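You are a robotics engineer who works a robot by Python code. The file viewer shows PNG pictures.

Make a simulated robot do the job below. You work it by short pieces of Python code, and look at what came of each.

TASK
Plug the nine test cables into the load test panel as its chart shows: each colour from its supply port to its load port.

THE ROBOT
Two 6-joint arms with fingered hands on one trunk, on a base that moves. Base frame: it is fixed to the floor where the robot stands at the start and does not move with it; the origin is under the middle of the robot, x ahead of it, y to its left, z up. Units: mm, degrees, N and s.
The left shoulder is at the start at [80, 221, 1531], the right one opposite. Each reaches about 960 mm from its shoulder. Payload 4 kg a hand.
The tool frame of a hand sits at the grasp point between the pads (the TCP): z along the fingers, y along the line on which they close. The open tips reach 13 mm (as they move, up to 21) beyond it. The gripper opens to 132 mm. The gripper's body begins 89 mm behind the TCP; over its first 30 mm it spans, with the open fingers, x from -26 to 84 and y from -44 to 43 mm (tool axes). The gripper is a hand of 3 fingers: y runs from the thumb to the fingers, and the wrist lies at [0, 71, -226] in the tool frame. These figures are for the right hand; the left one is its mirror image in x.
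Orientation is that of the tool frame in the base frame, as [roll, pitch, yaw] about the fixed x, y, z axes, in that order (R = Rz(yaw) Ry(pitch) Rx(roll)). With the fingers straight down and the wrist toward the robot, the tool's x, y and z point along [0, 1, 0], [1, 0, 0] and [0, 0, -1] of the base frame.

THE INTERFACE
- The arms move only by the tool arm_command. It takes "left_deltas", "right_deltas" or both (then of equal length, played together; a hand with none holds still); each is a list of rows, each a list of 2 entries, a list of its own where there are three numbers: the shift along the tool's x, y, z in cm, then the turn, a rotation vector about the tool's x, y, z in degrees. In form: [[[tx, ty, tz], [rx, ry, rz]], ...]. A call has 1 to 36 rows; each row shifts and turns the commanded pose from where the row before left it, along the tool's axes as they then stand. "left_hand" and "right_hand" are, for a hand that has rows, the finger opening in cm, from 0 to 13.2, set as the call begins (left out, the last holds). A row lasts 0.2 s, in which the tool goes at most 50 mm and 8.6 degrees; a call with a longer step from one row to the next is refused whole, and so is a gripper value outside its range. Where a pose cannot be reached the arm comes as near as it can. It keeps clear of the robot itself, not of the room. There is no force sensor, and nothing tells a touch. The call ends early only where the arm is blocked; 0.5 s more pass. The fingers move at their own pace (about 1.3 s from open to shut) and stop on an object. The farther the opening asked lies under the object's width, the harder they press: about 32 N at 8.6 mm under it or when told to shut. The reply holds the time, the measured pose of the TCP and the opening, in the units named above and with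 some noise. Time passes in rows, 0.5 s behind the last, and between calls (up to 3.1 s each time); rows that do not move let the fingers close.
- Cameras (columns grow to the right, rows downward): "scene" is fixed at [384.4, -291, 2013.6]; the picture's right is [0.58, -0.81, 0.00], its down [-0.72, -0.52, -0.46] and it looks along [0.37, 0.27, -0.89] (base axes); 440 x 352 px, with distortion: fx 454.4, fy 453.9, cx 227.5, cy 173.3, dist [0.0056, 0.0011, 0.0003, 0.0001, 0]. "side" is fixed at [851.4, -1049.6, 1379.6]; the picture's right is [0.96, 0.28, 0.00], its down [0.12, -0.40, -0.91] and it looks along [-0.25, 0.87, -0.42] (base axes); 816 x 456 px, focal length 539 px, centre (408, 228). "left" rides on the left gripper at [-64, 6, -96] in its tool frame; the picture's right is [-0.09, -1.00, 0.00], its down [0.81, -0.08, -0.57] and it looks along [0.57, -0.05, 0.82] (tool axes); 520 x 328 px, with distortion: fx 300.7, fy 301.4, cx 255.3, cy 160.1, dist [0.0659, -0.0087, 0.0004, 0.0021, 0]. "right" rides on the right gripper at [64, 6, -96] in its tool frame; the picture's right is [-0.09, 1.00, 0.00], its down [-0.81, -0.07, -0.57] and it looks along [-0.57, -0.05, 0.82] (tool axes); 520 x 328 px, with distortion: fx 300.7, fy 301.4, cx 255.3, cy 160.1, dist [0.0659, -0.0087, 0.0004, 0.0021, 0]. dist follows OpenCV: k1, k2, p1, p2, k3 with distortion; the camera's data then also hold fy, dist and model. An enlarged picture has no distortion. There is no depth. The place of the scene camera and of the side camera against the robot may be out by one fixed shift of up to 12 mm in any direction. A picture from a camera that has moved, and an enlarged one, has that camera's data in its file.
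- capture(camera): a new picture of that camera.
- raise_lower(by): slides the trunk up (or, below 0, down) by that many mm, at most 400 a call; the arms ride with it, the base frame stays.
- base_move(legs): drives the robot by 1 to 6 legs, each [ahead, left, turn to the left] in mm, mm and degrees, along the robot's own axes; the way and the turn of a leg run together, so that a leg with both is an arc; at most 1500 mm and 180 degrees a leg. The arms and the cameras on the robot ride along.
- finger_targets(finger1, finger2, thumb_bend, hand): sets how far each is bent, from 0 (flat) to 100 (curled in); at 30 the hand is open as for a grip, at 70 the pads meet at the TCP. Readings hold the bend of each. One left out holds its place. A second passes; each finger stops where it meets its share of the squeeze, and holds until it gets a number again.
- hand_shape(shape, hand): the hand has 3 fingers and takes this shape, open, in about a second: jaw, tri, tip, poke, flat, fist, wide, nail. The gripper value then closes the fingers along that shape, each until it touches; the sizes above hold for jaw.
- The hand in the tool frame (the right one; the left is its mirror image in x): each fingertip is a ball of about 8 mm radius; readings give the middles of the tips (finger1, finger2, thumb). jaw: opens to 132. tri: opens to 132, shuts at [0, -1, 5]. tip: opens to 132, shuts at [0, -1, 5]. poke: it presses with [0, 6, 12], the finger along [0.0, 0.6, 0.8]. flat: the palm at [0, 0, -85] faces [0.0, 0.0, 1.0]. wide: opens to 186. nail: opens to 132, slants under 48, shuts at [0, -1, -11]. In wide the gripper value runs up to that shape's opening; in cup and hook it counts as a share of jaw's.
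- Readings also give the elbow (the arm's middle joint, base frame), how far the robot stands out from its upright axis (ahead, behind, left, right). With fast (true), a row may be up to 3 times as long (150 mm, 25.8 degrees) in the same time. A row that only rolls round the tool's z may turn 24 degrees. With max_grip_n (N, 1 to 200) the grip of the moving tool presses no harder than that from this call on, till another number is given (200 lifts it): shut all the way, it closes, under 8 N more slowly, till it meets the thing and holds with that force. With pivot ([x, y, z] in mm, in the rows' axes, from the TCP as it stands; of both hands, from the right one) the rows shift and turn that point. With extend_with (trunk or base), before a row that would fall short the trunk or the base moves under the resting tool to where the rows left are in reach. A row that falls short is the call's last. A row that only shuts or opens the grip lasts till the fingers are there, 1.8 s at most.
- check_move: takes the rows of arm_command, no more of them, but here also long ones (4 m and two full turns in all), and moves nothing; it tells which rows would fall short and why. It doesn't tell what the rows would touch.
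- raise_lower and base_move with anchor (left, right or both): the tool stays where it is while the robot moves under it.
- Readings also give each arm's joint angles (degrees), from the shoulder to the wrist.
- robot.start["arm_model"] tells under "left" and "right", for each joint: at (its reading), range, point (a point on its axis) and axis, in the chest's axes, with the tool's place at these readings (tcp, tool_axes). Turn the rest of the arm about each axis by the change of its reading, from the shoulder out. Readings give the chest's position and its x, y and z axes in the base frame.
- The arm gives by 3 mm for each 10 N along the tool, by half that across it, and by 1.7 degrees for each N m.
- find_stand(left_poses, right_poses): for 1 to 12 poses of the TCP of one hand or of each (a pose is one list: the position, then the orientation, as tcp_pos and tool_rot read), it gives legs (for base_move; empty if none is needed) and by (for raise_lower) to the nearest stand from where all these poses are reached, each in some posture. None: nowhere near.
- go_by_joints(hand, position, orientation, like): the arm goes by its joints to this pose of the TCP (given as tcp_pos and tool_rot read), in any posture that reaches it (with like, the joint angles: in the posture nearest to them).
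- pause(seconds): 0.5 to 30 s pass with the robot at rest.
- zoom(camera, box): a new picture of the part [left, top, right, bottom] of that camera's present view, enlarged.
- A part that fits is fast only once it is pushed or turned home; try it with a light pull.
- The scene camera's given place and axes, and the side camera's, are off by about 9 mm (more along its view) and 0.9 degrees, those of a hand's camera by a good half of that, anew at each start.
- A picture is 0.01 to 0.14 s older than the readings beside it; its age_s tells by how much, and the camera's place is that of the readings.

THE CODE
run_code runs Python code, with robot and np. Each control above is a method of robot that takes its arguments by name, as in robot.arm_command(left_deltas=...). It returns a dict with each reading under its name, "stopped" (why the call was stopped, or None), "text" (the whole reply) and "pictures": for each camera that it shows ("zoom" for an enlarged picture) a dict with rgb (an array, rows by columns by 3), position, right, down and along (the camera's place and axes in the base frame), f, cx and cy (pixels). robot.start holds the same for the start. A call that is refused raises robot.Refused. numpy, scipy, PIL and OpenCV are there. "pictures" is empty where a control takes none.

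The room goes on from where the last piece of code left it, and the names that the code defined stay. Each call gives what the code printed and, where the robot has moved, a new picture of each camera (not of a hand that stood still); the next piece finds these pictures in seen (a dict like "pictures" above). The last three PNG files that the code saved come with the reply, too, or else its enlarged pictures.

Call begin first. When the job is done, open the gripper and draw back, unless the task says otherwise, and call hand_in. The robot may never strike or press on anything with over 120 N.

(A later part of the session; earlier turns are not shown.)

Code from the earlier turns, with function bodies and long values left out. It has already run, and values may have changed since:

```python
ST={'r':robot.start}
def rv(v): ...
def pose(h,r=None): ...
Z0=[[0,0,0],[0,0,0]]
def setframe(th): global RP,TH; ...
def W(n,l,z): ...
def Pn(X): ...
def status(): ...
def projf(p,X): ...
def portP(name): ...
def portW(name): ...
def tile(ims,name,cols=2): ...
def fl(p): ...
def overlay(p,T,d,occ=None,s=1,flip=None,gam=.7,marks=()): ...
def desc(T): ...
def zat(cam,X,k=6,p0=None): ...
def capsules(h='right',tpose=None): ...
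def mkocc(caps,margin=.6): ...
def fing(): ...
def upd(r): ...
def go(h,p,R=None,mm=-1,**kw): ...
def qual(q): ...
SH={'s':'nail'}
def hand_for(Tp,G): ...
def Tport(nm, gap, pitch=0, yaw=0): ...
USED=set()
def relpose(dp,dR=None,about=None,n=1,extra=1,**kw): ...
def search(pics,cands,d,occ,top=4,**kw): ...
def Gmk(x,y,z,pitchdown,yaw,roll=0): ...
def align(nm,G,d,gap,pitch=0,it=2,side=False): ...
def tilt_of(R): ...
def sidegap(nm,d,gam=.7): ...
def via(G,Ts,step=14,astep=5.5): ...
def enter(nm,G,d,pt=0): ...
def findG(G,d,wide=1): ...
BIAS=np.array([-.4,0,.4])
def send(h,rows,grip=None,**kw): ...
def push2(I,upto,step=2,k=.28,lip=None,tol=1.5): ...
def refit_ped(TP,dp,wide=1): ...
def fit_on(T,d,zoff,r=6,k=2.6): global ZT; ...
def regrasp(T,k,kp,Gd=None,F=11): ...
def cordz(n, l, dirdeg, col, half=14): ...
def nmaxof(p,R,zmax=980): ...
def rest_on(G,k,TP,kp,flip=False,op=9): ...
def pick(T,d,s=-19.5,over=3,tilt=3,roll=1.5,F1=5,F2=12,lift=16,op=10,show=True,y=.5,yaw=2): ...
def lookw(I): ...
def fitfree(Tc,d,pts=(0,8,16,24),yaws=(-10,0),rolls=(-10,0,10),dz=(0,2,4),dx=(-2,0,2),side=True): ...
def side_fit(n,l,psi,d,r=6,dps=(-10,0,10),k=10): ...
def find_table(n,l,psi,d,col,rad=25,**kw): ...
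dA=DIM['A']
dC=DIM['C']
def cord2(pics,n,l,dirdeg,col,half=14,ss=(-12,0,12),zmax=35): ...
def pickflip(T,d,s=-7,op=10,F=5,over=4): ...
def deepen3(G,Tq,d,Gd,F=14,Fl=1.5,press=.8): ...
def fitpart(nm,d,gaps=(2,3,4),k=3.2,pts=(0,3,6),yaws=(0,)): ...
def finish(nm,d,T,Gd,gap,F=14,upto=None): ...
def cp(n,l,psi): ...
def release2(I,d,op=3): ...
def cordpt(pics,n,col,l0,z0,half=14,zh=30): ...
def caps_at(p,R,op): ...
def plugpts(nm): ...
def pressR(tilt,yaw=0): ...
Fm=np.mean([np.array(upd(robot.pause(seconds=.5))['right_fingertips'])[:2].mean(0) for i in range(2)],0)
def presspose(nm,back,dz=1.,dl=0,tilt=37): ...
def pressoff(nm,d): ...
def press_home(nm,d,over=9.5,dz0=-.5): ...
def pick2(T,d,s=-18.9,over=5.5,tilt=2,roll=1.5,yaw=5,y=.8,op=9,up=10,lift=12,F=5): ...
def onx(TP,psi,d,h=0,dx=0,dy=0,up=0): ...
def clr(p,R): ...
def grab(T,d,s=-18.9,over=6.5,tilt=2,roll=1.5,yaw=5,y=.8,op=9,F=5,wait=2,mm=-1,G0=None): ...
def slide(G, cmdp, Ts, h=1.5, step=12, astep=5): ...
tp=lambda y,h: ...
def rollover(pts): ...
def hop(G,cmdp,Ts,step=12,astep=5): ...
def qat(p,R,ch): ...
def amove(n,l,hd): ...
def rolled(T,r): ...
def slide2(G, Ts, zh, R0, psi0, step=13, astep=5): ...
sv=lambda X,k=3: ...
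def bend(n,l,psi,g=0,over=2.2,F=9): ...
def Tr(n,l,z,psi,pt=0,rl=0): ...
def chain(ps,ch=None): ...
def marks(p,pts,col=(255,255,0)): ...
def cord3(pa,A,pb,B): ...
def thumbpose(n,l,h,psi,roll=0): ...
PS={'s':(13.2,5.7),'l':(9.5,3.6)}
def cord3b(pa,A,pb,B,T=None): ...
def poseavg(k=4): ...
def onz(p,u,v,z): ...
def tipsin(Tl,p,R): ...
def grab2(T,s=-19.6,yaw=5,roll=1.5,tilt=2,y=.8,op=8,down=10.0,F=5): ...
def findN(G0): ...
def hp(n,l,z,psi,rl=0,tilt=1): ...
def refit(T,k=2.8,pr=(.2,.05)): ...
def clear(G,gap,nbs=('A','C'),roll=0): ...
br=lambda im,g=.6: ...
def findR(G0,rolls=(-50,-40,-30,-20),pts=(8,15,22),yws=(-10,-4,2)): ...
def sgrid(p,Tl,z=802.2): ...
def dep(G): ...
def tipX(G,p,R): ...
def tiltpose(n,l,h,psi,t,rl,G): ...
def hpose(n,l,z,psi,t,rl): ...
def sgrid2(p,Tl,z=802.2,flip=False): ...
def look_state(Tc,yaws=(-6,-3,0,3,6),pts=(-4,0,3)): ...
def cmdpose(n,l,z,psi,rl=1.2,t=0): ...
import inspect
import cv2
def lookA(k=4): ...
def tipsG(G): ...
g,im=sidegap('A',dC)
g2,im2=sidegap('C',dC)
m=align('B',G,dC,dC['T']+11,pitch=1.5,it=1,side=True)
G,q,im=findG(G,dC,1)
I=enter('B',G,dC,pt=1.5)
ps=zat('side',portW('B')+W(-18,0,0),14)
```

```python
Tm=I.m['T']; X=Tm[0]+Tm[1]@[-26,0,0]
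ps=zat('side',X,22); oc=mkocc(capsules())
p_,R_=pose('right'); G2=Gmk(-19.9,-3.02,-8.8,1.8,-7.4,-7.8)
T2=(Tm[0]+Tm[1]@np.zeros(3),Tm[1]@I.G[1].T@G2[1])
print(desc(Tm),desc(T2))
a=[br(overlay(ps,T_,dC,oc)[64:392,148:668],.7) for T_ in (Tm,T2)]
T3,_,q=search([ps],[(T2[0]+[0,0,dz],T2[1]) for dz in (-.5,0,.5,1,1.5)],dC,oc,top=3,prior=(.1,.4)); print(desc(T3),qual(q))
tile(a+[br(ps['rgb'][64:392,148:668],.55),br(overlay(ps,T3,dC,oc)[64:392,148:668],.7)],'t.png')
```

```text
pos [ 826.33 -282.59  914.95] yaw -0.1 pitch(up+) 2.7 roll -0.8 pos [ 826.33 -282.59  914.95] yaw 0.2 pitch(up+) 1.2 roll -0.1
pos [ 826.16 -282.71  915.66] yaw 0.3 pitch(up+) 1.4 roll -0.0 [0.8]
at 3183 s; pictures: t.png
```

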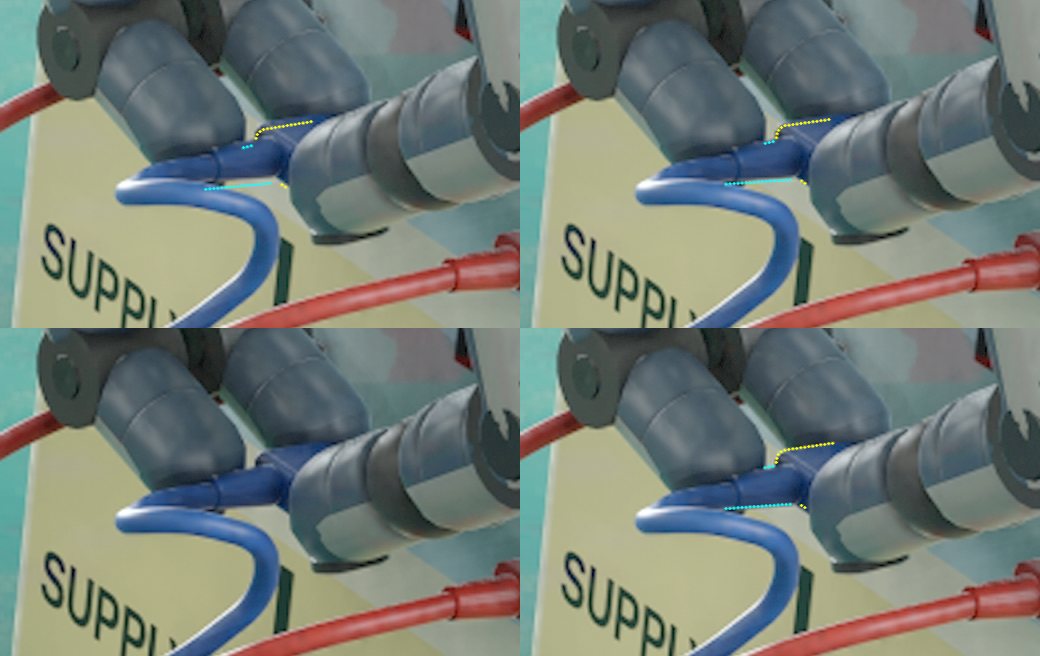

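```python
I.G=G2; I.g0=G2
I.mv(np.array([1.2,0,-.45])); I.look()
print(I.cmd)
ok=push2(I,1.5); print(ok)
ps=zat('side',portW('B')+W(-18,0,0),14)
tile([br(I.ims[-2]),br(I.ims[-1]),br(overlay(ps,I.m['T'],dC,mkocc(capsules()))[64:392,148:668]),br(fl(zat('right',portW('B')+W(-3,0,0),6)))],'t.png')
```

```text
c-2.0 tip [-1.5  0.6 -0.2] ypr [ 0.  2. -0.] sh 5.82 G [-20.   -3.   -8.7] [-8.  1. -8.] 0.97 B'
[-1.98  0.1  -0.19]
c1.5 tip [ 0.   0.1 -0.4] ypr [ 0.  2. -1.] sh 5.86 G [-19.9  -2.9  -8.9] [-8.  1. -7.] 0.92 B'
True
at 3184 s; pictures: scene, right, side, t.png
```

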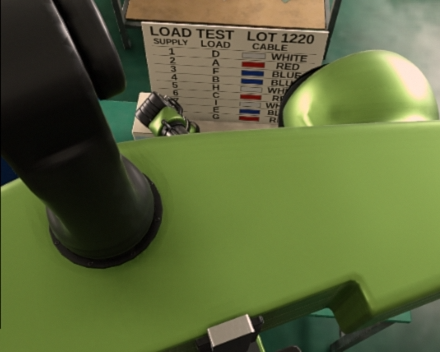

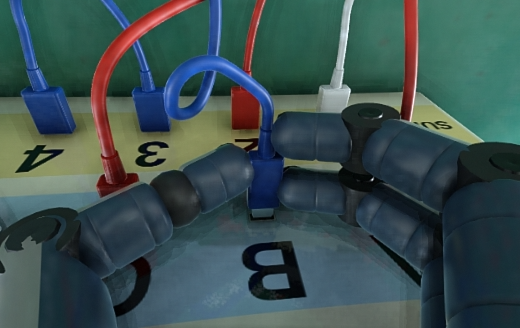

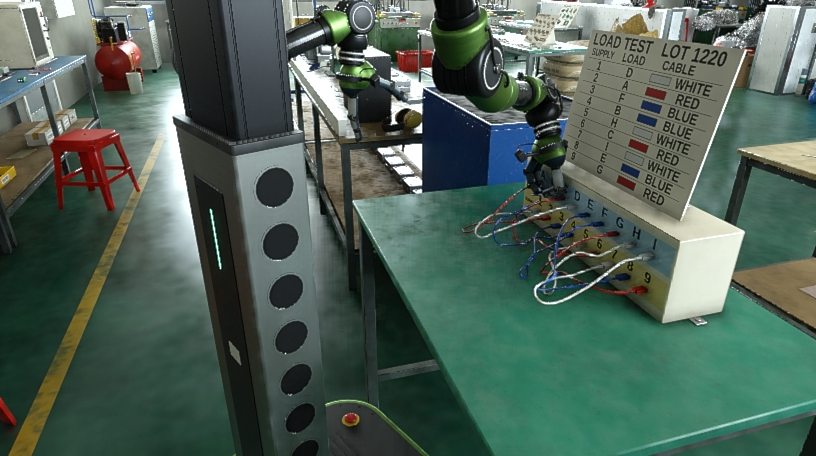

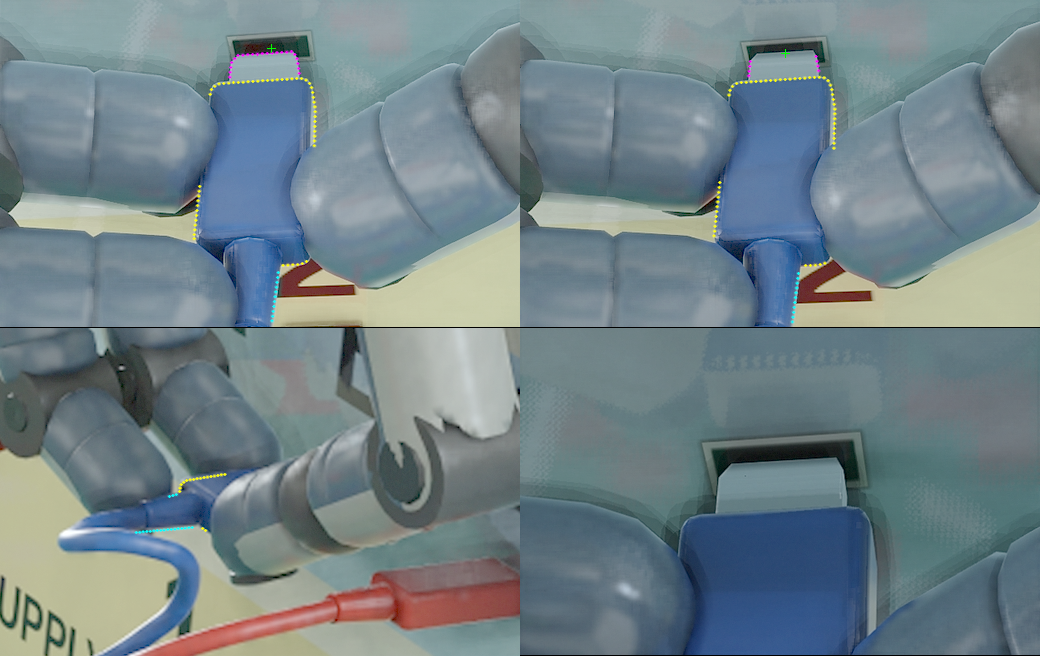

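```python
print(PS)
send('right',[Z0]); I.look(False); a=br(fl(zat('right',portW('B')+W(-3,0,0),6)))
ok=push2(I,3.5); print(ok,I.dep,dep(I.G))
ps=zat('side',portW('B')+W(-18,0,0),14)
tile([a,br(I.ims[-1]),br(overlay(ps,I.m['T'],dC,mkocc(capsules()))[64:392,148:668]),br(fl(zat('right',portW('B')+W(-3,0,0),6)))],'t.png')
```

```text
{'s': (13.2, 5.7), 'l': (9.5, 3.6)}
c1.5 tip [ 0.3  0.2 -0.5] ypr [ 0.  2. -1.] sh 5.82 G [-19.9  -2.9  -8.7] [-8.  1. -7.] 0.94 B'
c3.5 tip [ 1.6  0.2 -1. ] ypr [ 0.  2. -1.] sh 5.34 G [-19.8  -2.9  -8.5] [-8.  1. -7.] 0.96 B'
True 0.96 [-7.7, -9.6, -8.5]
at 3185 s; pictures: scene, side, t.png
```

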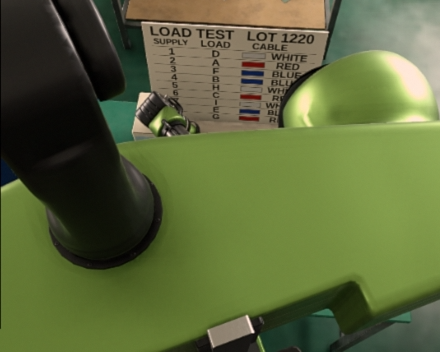

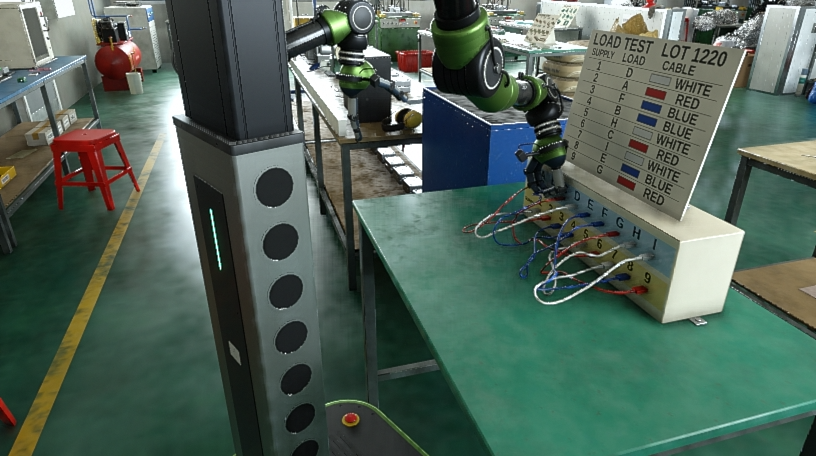

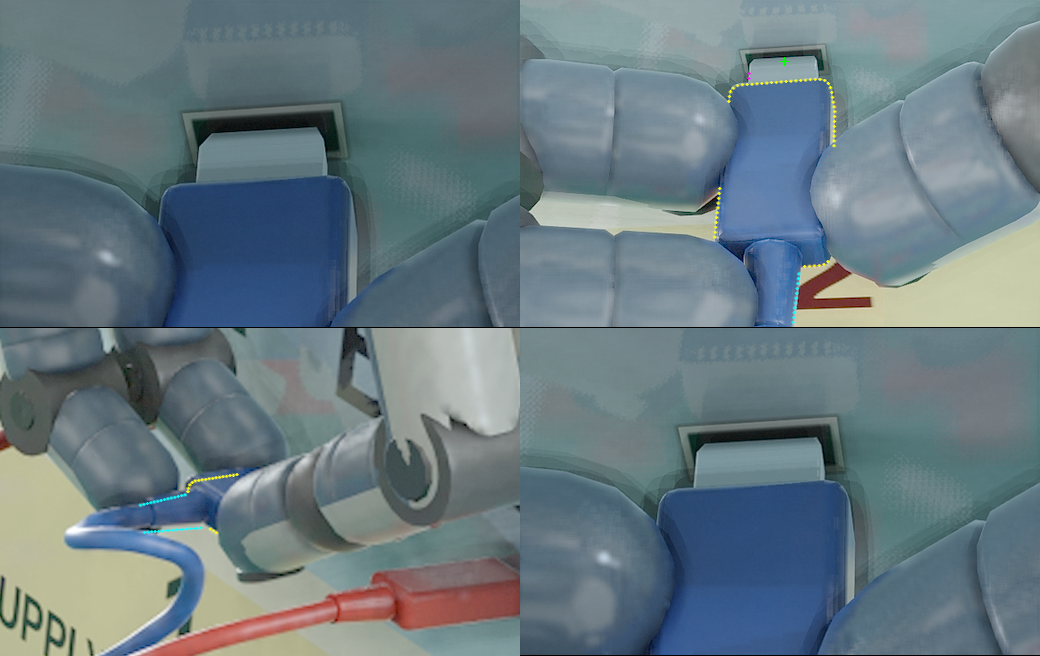

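```python
I.mv(np.array([0,0,.35]))
ok=push2(I,5.5,lip=(6,1.15)); print(ok,I.dep,dep(I.G))
ps=zat('side',portW('B')+W(-18,0,0),14)
tile([br(I.ims[-1]),br(overlay(ps,I.m['T'],dC,mkocc(capsules()))[64:392,148:668]),br(fl(zat('right',portW('B')+W(-3,0,0),6)))],'t.png')
```

```text
c5.5 tip [ 2.9  0.3 -1.4] ypr [ 1.  2. -1.] sh 4.94 G [-19.3  -2.5  -8.5] [-9.  1. -7.] 0.98 B'
True 1.3599999999999994 [-7.7, -9.6, -8.6]
at 3186 s; pictures: scene, side, t.png
```

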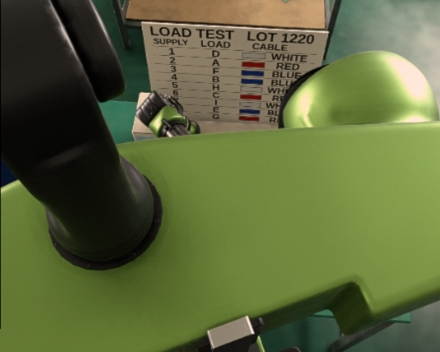

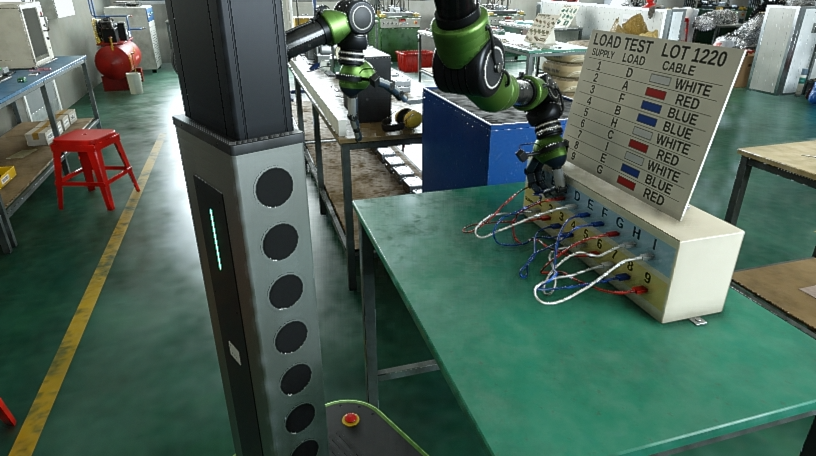

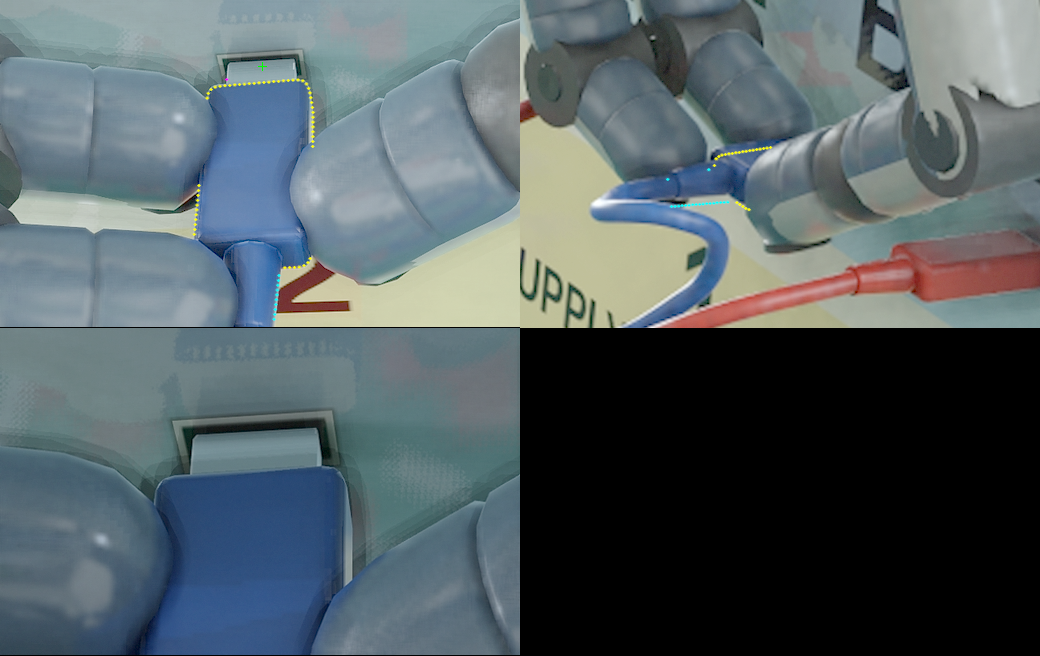

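```python
send('right',[Z0],grip=0,max_grip_n=10)
ok=push2(I,7.5,lip=(6,1.15),k=0); print(ok,I.dep,dep(I.G),fing())
ps=zat('side',portW('B')+W(-18,0,0),14)
tile([br(I.ims[-1]),br(overlay(ps,I.m['T'],dC,mkocc(capsules()))[64:392,148:668]),br(fl(zat('right',portW('B')+W(-3,0,0),6)))],'t.png')
```

```text
c7.5 tip [ 2.9  0.1 -0.6] ypr [ 1.  2. -2.] sh 4.26 G [-19.   -2.2  -8.9] [-10.   1.  -6.] 0.98 B'
True 2.04 [-8.0, -10.1, -9.0] w 6.0 tips [[11.8, 10.0, -11.0], [-11.9, 11.1, -9.5], [-0.5, -11.7, -11.7]]
at 3187 s; pictures: scene, side, t.png
```

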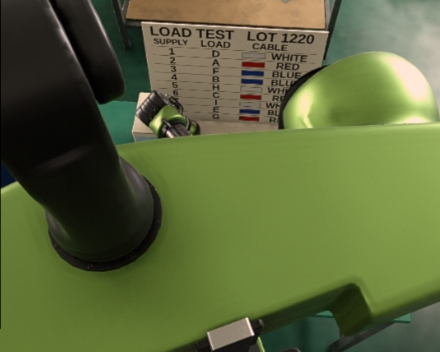

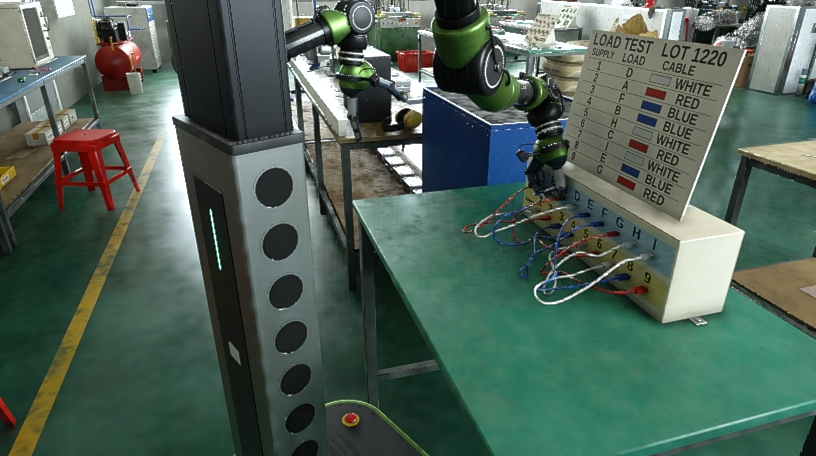

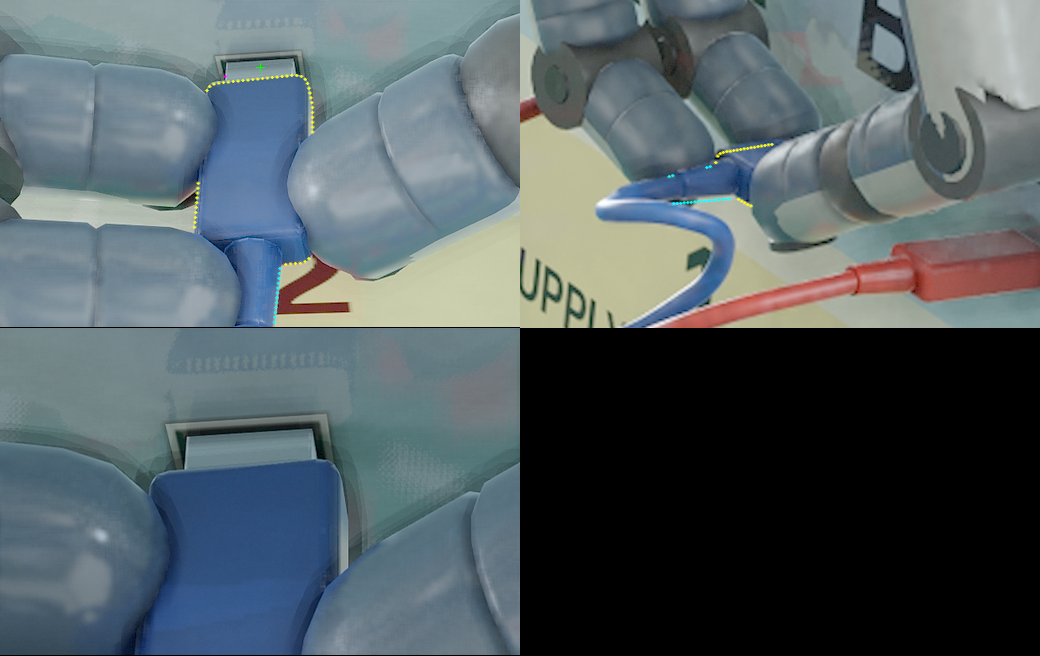

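```python
ok=push2(I,11.5,lip=(6,1.15),k=.15); print(ok,I.dep,dep(I.G),fing())
ps=zat('side',portW('B')+W(-18,0,0),14)
tile([br(I.ims[-1]),br(overlay(ps,I.m['T'],dC,mkocc(capsules()))[64:392,148:668]),br(fl(zat('right',portW('B')+W(-3,0,0),6))),br(sv(portW('B')+W(-10,0,35),6))],'t.png')
```

```text
c9.5 tip [ 3.   0.1 -0.3] ypr [ 2.  2. -2.] sh 3.74 G [-18.6  -2.   -9.1] [-10.   2.  -6.] 1.0 B'
c11.5 tip [ 4.2  0.2 -1. ] ypr [ 2.  1. -2.] sh 3.3 G [-18.4  -2.1  -8.9] [-10.   2.  -6.] 1.0 B'
True 3.0 [-8.2, -10.4, -9.5] w 6.1 tips [[11.8, 10.0, -11.0], [-11.9, 11.1, -9.5], [0.4, -11.8, -13.6]]
at 3188 s; pictures: scene, side, t.png
```

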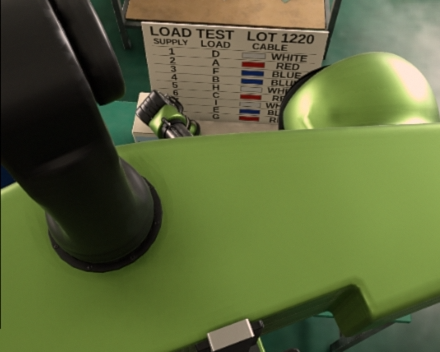

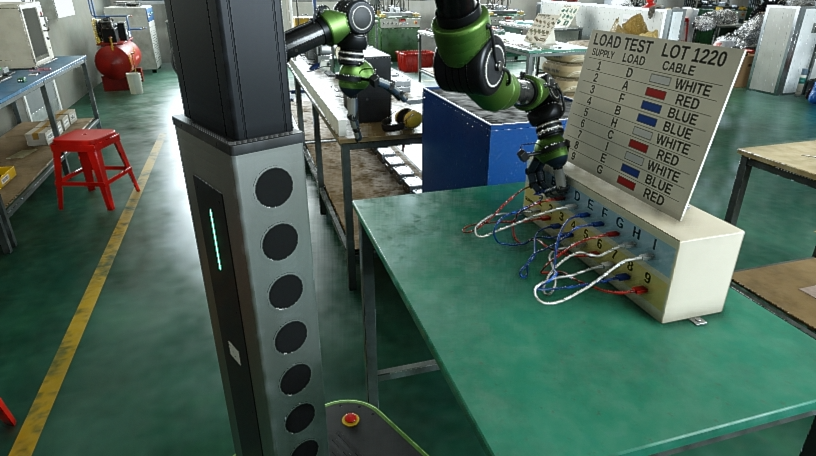

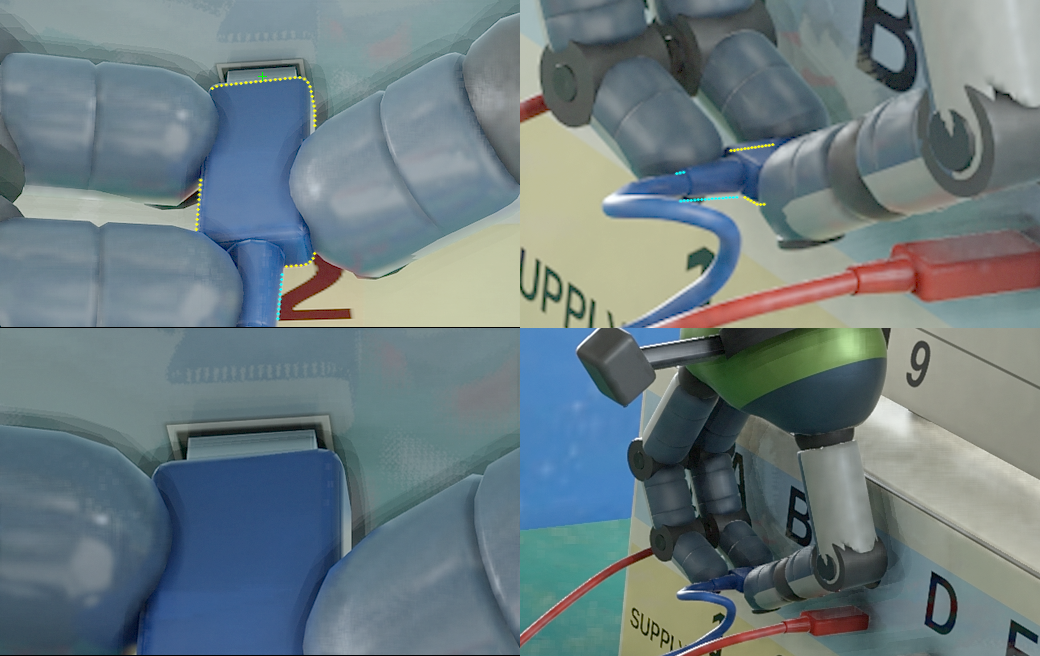

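```python
relpose(np.zeros(3),RP@rv([0,-1.5,0])@RP.T,portW('B')+W(-12,0,0),n=1,extra=0)
ok=push2(I,13.5,lip=(6,1.15),k=0); print(ok,I.dep,dep(I.G),fing(),tilt_of(pose('right')[1]))
ps=zat('side',portW('B')+W(-18,0,0),14)
tile([br(I.ims[-1]),br(overlay(ps,I.m['T'],dC,mkocc(capsules()))[64:392,148:668]),br(fl(zat('right',portW('B')+W(-3,0,0),6))),br(sv(portW('B')+W(-10,0,35),6))],'t.png')
```

```text
c13.5 tip [ 8.2  0.8 -0.1] ypr [ 2.  1. -2.] sh 1.46 G [-18.1  -1.9  -8.7] [-9.  3. -6.] 1.0 
True 4.84 [-8.1, -10.4, -9.7] w 6.7 tips [[11.8, 10.0, -11.0], [-11.9, 11.1, -9.5], [0.4, -11.8, -13.6]] 3.5318780628436572
at 3189 s; pictures: scene, right, side, t.png
```

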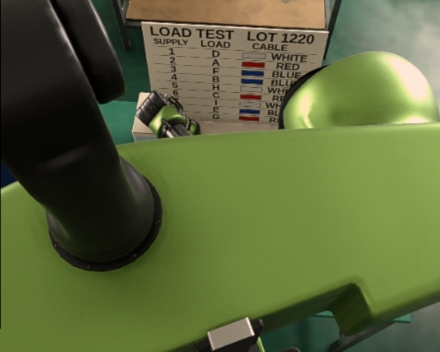

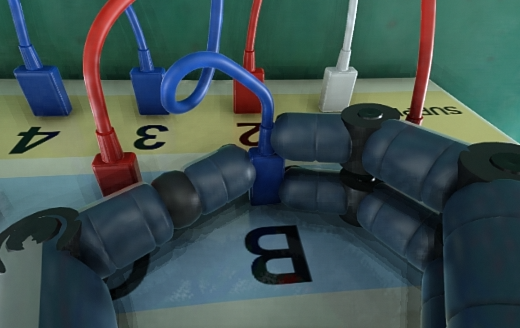

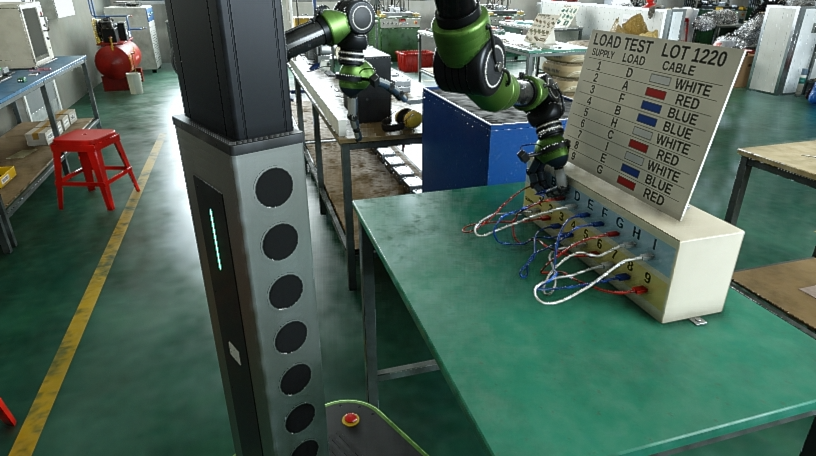

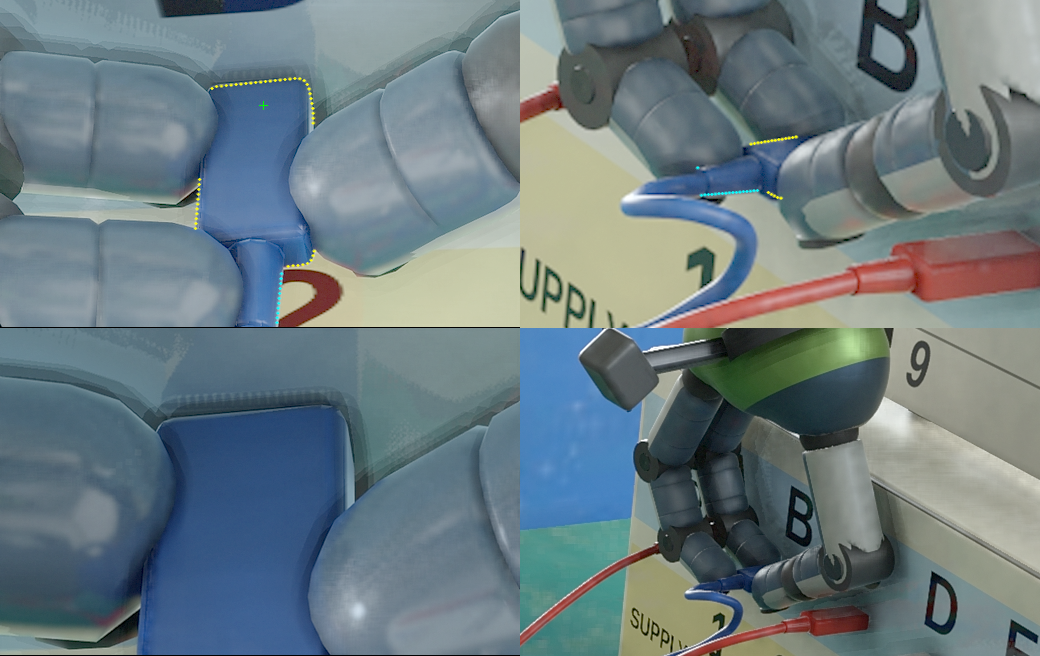

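```python
I.mv(np.array([1.2,0,0])); I.look(False)
I.mv(np.array([dC['T']+2.2-I.cmd[0],0,0]),n=3)
send('right',[Z0]*2,grip=0,max_grip_n=1)
send('right',[Z0]*3,grip=13.5,max_grip_n=200); print(fing())
a=br(fl(zat('right',portW('B')+W(-12,0,0),3.2))); b=br(sv(portW('B')+W(-18,0,5),9))
relpose(W(-1,0,5),n=3,extra=1)
tile([a,b,br(fl(zat('right',portW('B')+W(-12,0,0),3.2))),br(sv(portW('B')+W(-18,0,5),9))],'t.png')
```

```text
c14.7 tip [ 8.3  0.9 -0.2] ypr [ 2.  2. -2.] sh 1.38 G [-18.1  -1.7  -9. ] [-9.  2. -6.] 1.0 
w 13.4 tips [[12.2, 15.8, -11.5], [-11.2, 15.2, -11.1], [-0.5, -15.9, -10.5]]
at 3194 s; pictures: scene, right, side, t.png
```

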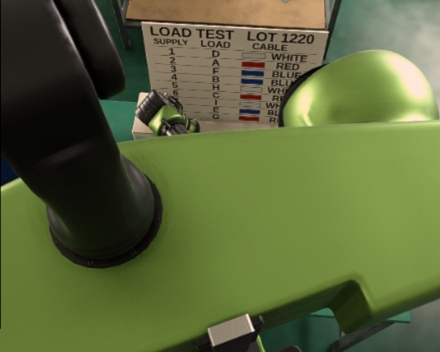

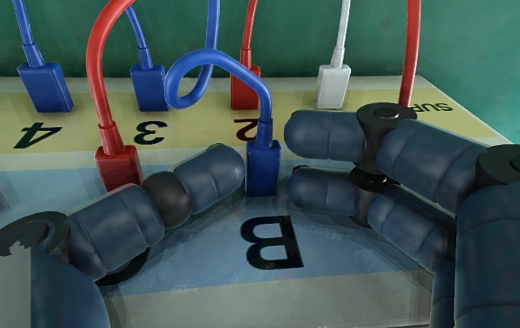

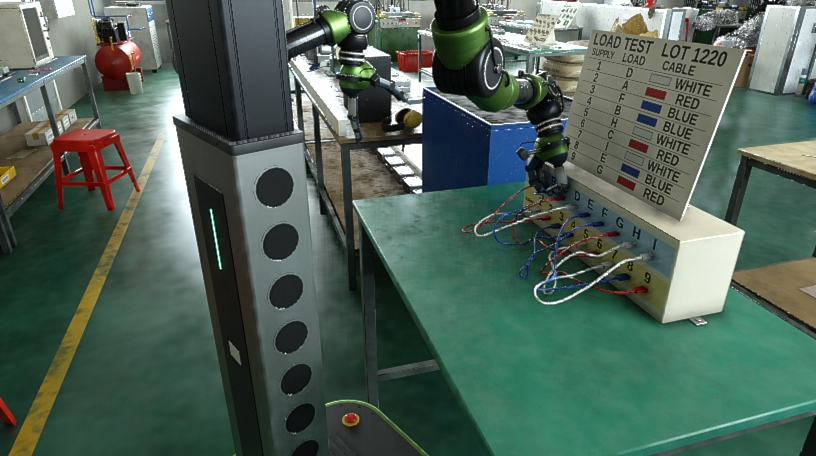

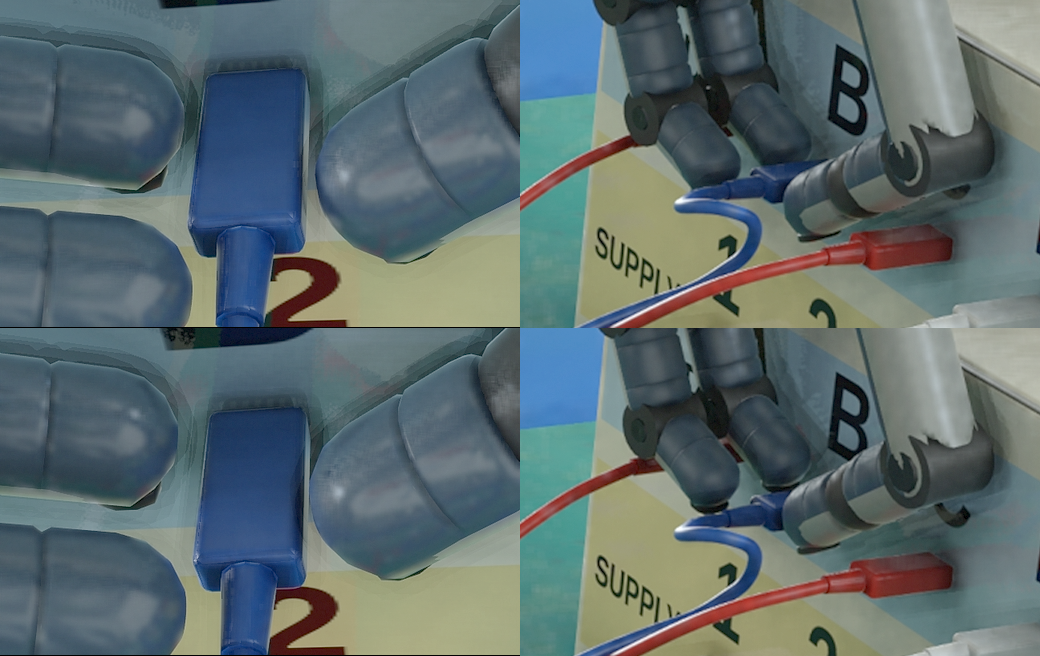

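```python
relpose(W(-2,0,8),n=3,extra=0); relpose(W(-14,0,10),n=2,extra=0); relpose(W(-45,0,12),n=4); USED.add('B')
ims=[]
for nm in 'ABCDEFGHI':
    g,im=sidegap(nm,dC); ims.append(cv2.resize(br(im),(346,218)))
tile(ims,'t.png',cols=3)
for nm in '123456789':
    g,im=sidegap(nm,dA)
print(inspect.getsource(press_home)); status()
```

```text
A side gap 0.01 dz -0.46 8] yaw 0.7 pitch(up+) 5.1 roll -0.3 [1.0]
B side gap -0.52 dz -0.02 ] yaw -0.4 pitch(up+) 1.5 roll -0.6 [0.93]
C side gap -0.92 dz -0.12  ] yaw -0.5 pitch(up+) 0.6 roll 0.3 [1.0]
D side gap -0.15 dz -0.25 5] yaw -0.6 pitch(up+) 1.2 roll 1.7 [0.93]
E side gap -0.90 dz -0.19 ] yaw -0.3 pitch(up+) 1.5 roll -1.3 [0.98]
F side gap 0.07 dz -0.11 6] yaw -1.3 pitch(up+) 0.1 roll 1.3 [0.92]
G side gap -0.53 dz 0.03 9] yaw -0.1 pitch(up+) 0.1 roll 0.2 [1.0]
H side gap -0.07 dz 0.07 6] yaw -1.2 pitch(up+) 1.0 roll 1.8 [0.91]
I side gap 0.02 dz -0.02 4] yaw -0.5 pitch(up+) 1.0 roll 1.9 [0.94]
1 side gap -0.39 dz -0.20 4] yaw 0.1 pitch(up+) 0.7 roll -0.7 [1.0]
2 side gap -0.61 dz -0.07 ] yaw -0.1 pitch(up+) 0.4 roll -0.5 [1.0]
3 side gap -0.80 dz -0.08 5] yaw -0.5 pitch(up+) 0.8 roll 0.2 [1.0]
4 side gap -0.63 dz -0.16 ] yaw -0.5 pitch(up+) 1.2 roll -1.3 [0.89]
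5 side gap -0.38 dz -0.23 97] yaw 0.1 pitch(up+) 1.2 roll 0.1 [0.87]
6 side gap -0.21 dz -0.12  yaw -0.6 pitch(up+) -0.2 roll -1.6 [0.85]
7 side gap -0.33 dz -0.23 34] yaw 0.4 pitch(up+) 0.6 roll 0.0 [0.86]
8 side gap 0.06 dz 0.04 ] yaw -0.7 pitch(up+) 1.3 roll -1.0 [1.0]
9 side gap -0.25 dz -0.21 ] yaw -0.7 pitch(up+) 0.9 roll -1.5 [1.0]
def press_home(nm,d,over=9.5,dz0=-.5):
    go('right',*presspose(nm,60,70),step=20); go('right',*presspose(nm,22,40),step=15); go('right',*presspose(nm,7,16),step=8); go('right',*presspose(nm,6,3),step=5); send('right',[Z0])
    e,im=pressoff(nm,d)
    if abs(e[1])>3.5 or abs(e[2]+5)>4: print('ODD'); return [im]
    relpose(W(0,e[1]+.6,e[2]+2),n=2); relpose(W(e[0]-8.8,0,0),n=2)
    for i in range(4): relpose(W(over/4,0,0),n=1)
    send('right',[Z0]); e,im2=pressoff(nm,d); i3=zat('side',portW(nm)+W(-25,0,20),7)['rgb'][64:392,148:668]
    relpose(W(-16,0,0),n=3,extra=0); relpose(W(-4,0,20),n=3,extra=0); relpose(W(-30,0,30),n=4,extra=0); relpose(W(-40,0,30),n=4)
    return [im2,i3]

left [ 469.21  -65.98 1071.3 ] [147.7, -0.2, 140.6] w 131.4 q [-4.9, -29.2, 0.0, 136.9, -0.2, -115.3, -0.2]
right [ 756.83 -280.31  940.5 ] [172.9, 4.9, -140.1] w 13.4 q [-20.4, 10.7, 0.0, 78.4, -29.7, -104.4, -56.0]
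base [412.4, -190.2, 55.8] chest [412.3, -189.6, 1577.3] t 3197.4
at 3197 s; pictures: scene, right, side, t.png
```

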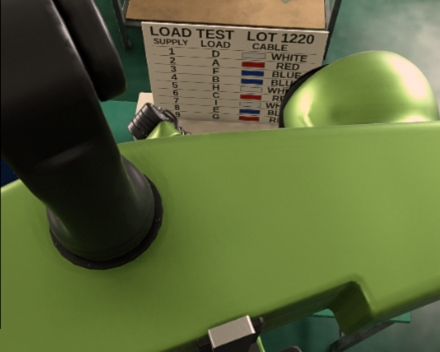

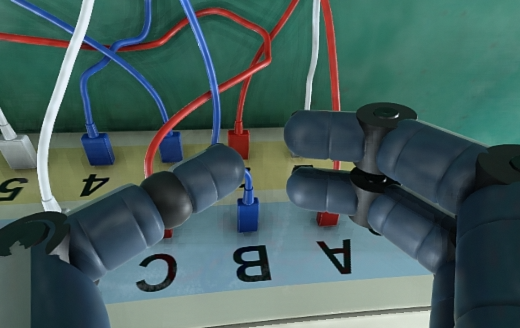

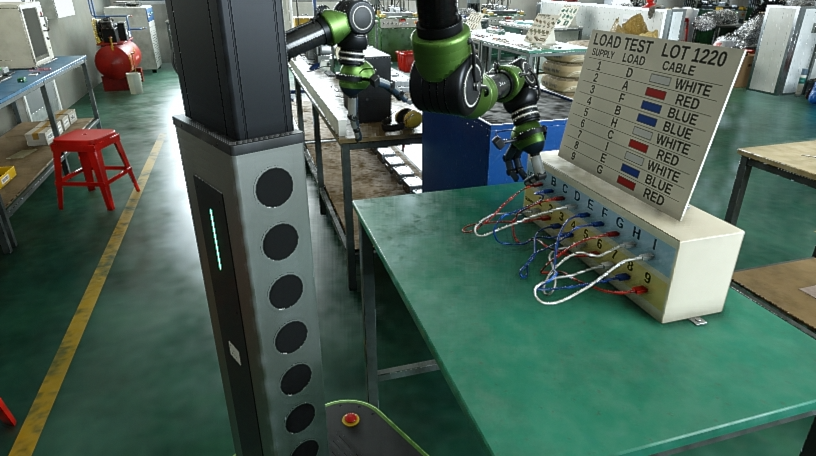

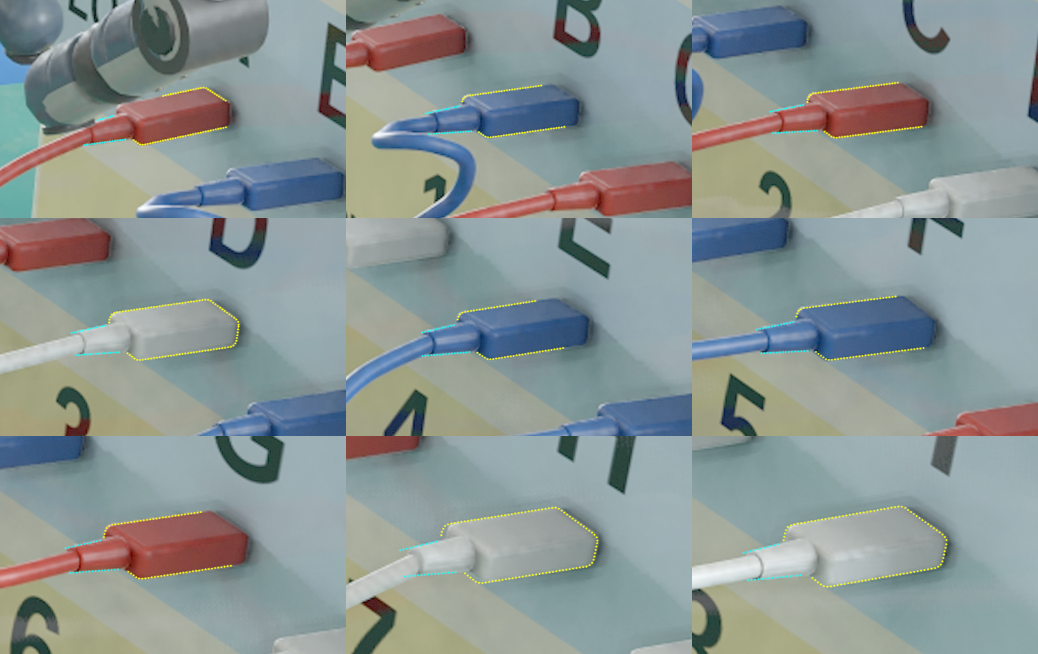

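```python
for nm in 'ABCDEFGHI':
    ps_=[presspose(nm,60,70),presspose(nm,22,40),presspose(nm,6,3),presspose(nm,-3,0)]
    print(nm,chain(ps_),Pn(ps_[0][0]).round(),Pn(ps_[2][0]).round())
```

```text
A [3, 8, 6, 6] [ 758. -232. 1003.] [ 812. -232.  936.]
B [8, 23, 16, 15] [ 758. -282. 1003.] [ 812. -282.  936.]
C [11, 32, 27, 25] [ 758. -332. 1003.] [ 812. -332.  936.]
D [12, 25, 22, 21] [ 758. -382. 1003.] [ 812. -382.  936.]
E [13, 15, 13, 12] [ 758. -432. 1003.] [ 812. -432.  936.]
F [8, 4, 3, 2] [ 758. -482. 1003.] [ 812. -482.  936.]
G [-10, -10, -10, -8] [ 758. -532. 1003.] [ 812. -532.  936.]
H [-99, -40, -22, -12] [ 758. -582. 1003.] [ 812. -582.  936.]
I [-99, -56, -32, -18] [ 758. -632. 1003.] [ 812. -632.  936.]
at 3197 s; pictures: none, as the robot has not moved
```

```python
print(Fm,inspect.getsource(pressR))
relpose(W(-10,0,25),n=3,extra=0)
go('right',*presspose('B',60,70),step=15)
upd(robot.hand_shape(shape='jaw',hand='right')); SH['s']='jaw'
upd(robot.finger_targets(finger1=45,finger2=45,hand='right'))
upd(robot.finger_targets(thumb_bend=100,hand='right'))
upd(robot.finger_targets(finger1=62,finger2=62,hand='right')); print(fing())
nm='A'
go('right',*presspose(nm,60,70),step=20); go('right',*presspose(nm,22,40),step=15); go('right',*presspose(nm,7,16),step=8); send('right',[Z0])
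e,im=pressoff(nm,dC)
tile([br(im),br(sv(portW(nm)+W(-25,0,20),6))],'t.png')
```

```text
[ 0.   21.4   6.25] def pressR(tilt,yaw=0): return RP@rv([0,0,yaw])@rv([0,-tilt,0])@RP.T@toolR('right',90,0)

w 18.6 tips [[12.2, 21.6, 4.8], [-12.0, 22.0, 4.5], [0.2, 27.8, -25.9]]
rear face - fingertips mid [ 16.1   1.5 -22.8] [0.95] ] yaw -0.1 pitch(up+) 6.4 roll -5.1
at 3210 s; pictures: scene, right, side, t.png
```

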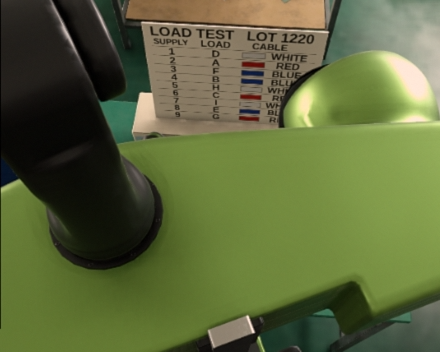

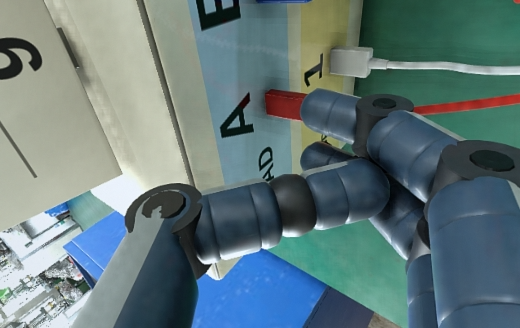

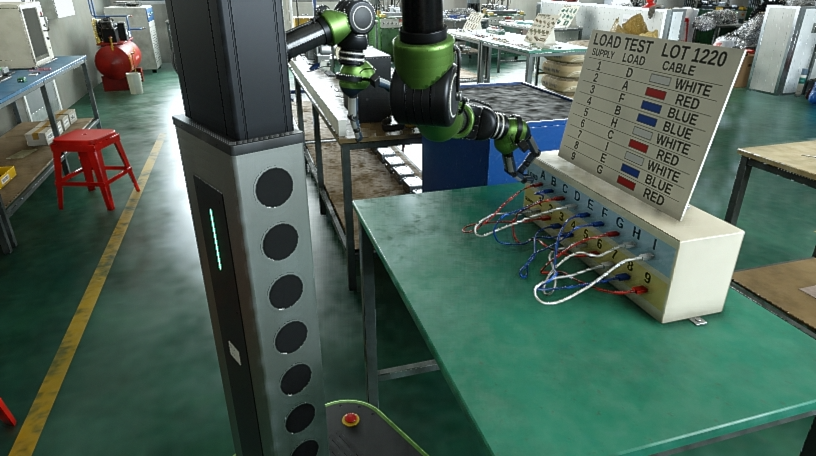

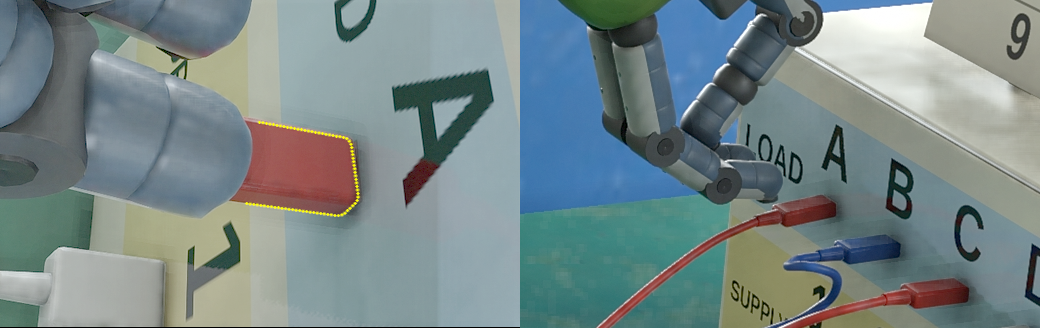

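```python
def pv(nm):
    tp,tR=pose('right'); ps=zat('side',portW(nm)+W(-25,0,3),12); im=br(ps['rgb']).copy()
    for t in ST['r']['right_fingertips'][:2]:
        X=tp+tR@np.array(t); u=projf(ps,X); rr=8*ps['f']/((X-ps['position'])@ps['along']); cv2.circle(im,(int(u[0]),int(u[1])),int(rr),(255,255,0),1)
    print('tips rel port',[(Pn(tp+tR@np.array(t))-portP(nm)).round(1) for t in ST['r']['right_fingertips'][:2]])
    return im[64:392,148:668]
relpose(W(0,1.2,-8),n=2,extra=0); relpose(W(0,0,-5),n=2)
e,im=pressoff(nm,dC)
tile([br(im),pv(nm)],'t.png')
```

```text
rear face - fingertips mid [ 16.1   1.  -10.6] [0.98] ] yaw -0.9 pitch(up+) 7.9 roll -5.0
tips rel port [array([-38.2, -10.9,   7.2]), array([-37.1,  13.8,   5.7])]
at 3212 s; pictures: scene, right, side, t.png
```

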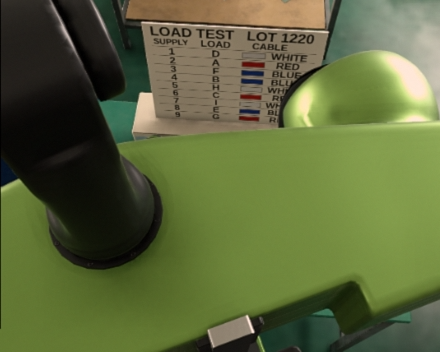

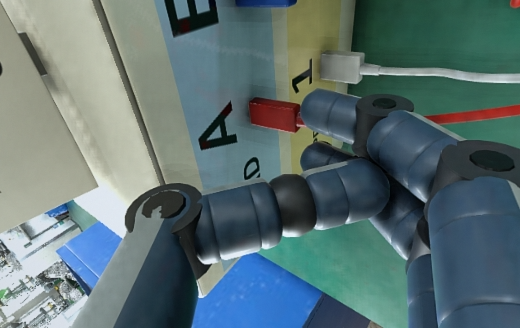

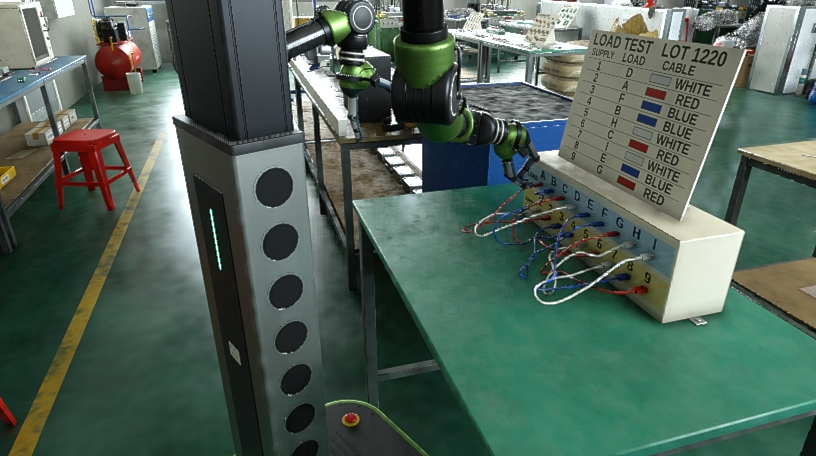

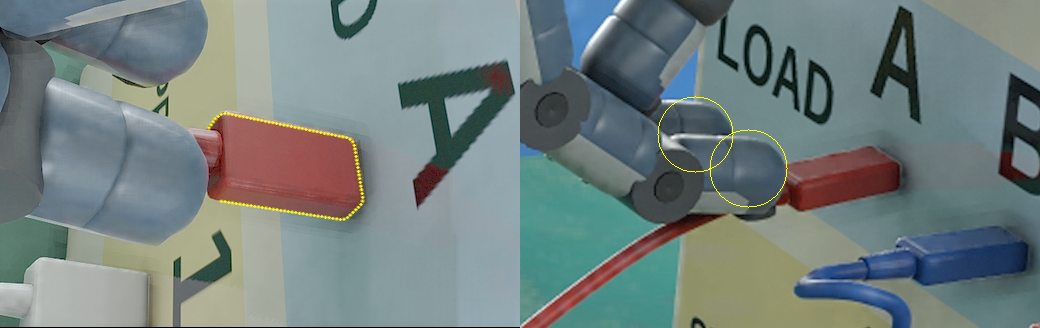

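```python
relpose(W(0,.3,-4),n=2,extra=0); relpose(W(0,0,-4),n=2)
e,im=pressoff(nm,dC)
tile([br(im),pv(nm)],'t.png')
```

```text
rear face - fingertips mid [16.6  0.2 -1.5] [0.99] ] yaw -1.4 pitch(up+) 8.4 roll -3.6
tips rel port [array([-39.4, -10.1,  -2.6]), array([-38.3,  14.6,  -4.1])]
at 3214 s; pictures: scene, right, side, t.png
```

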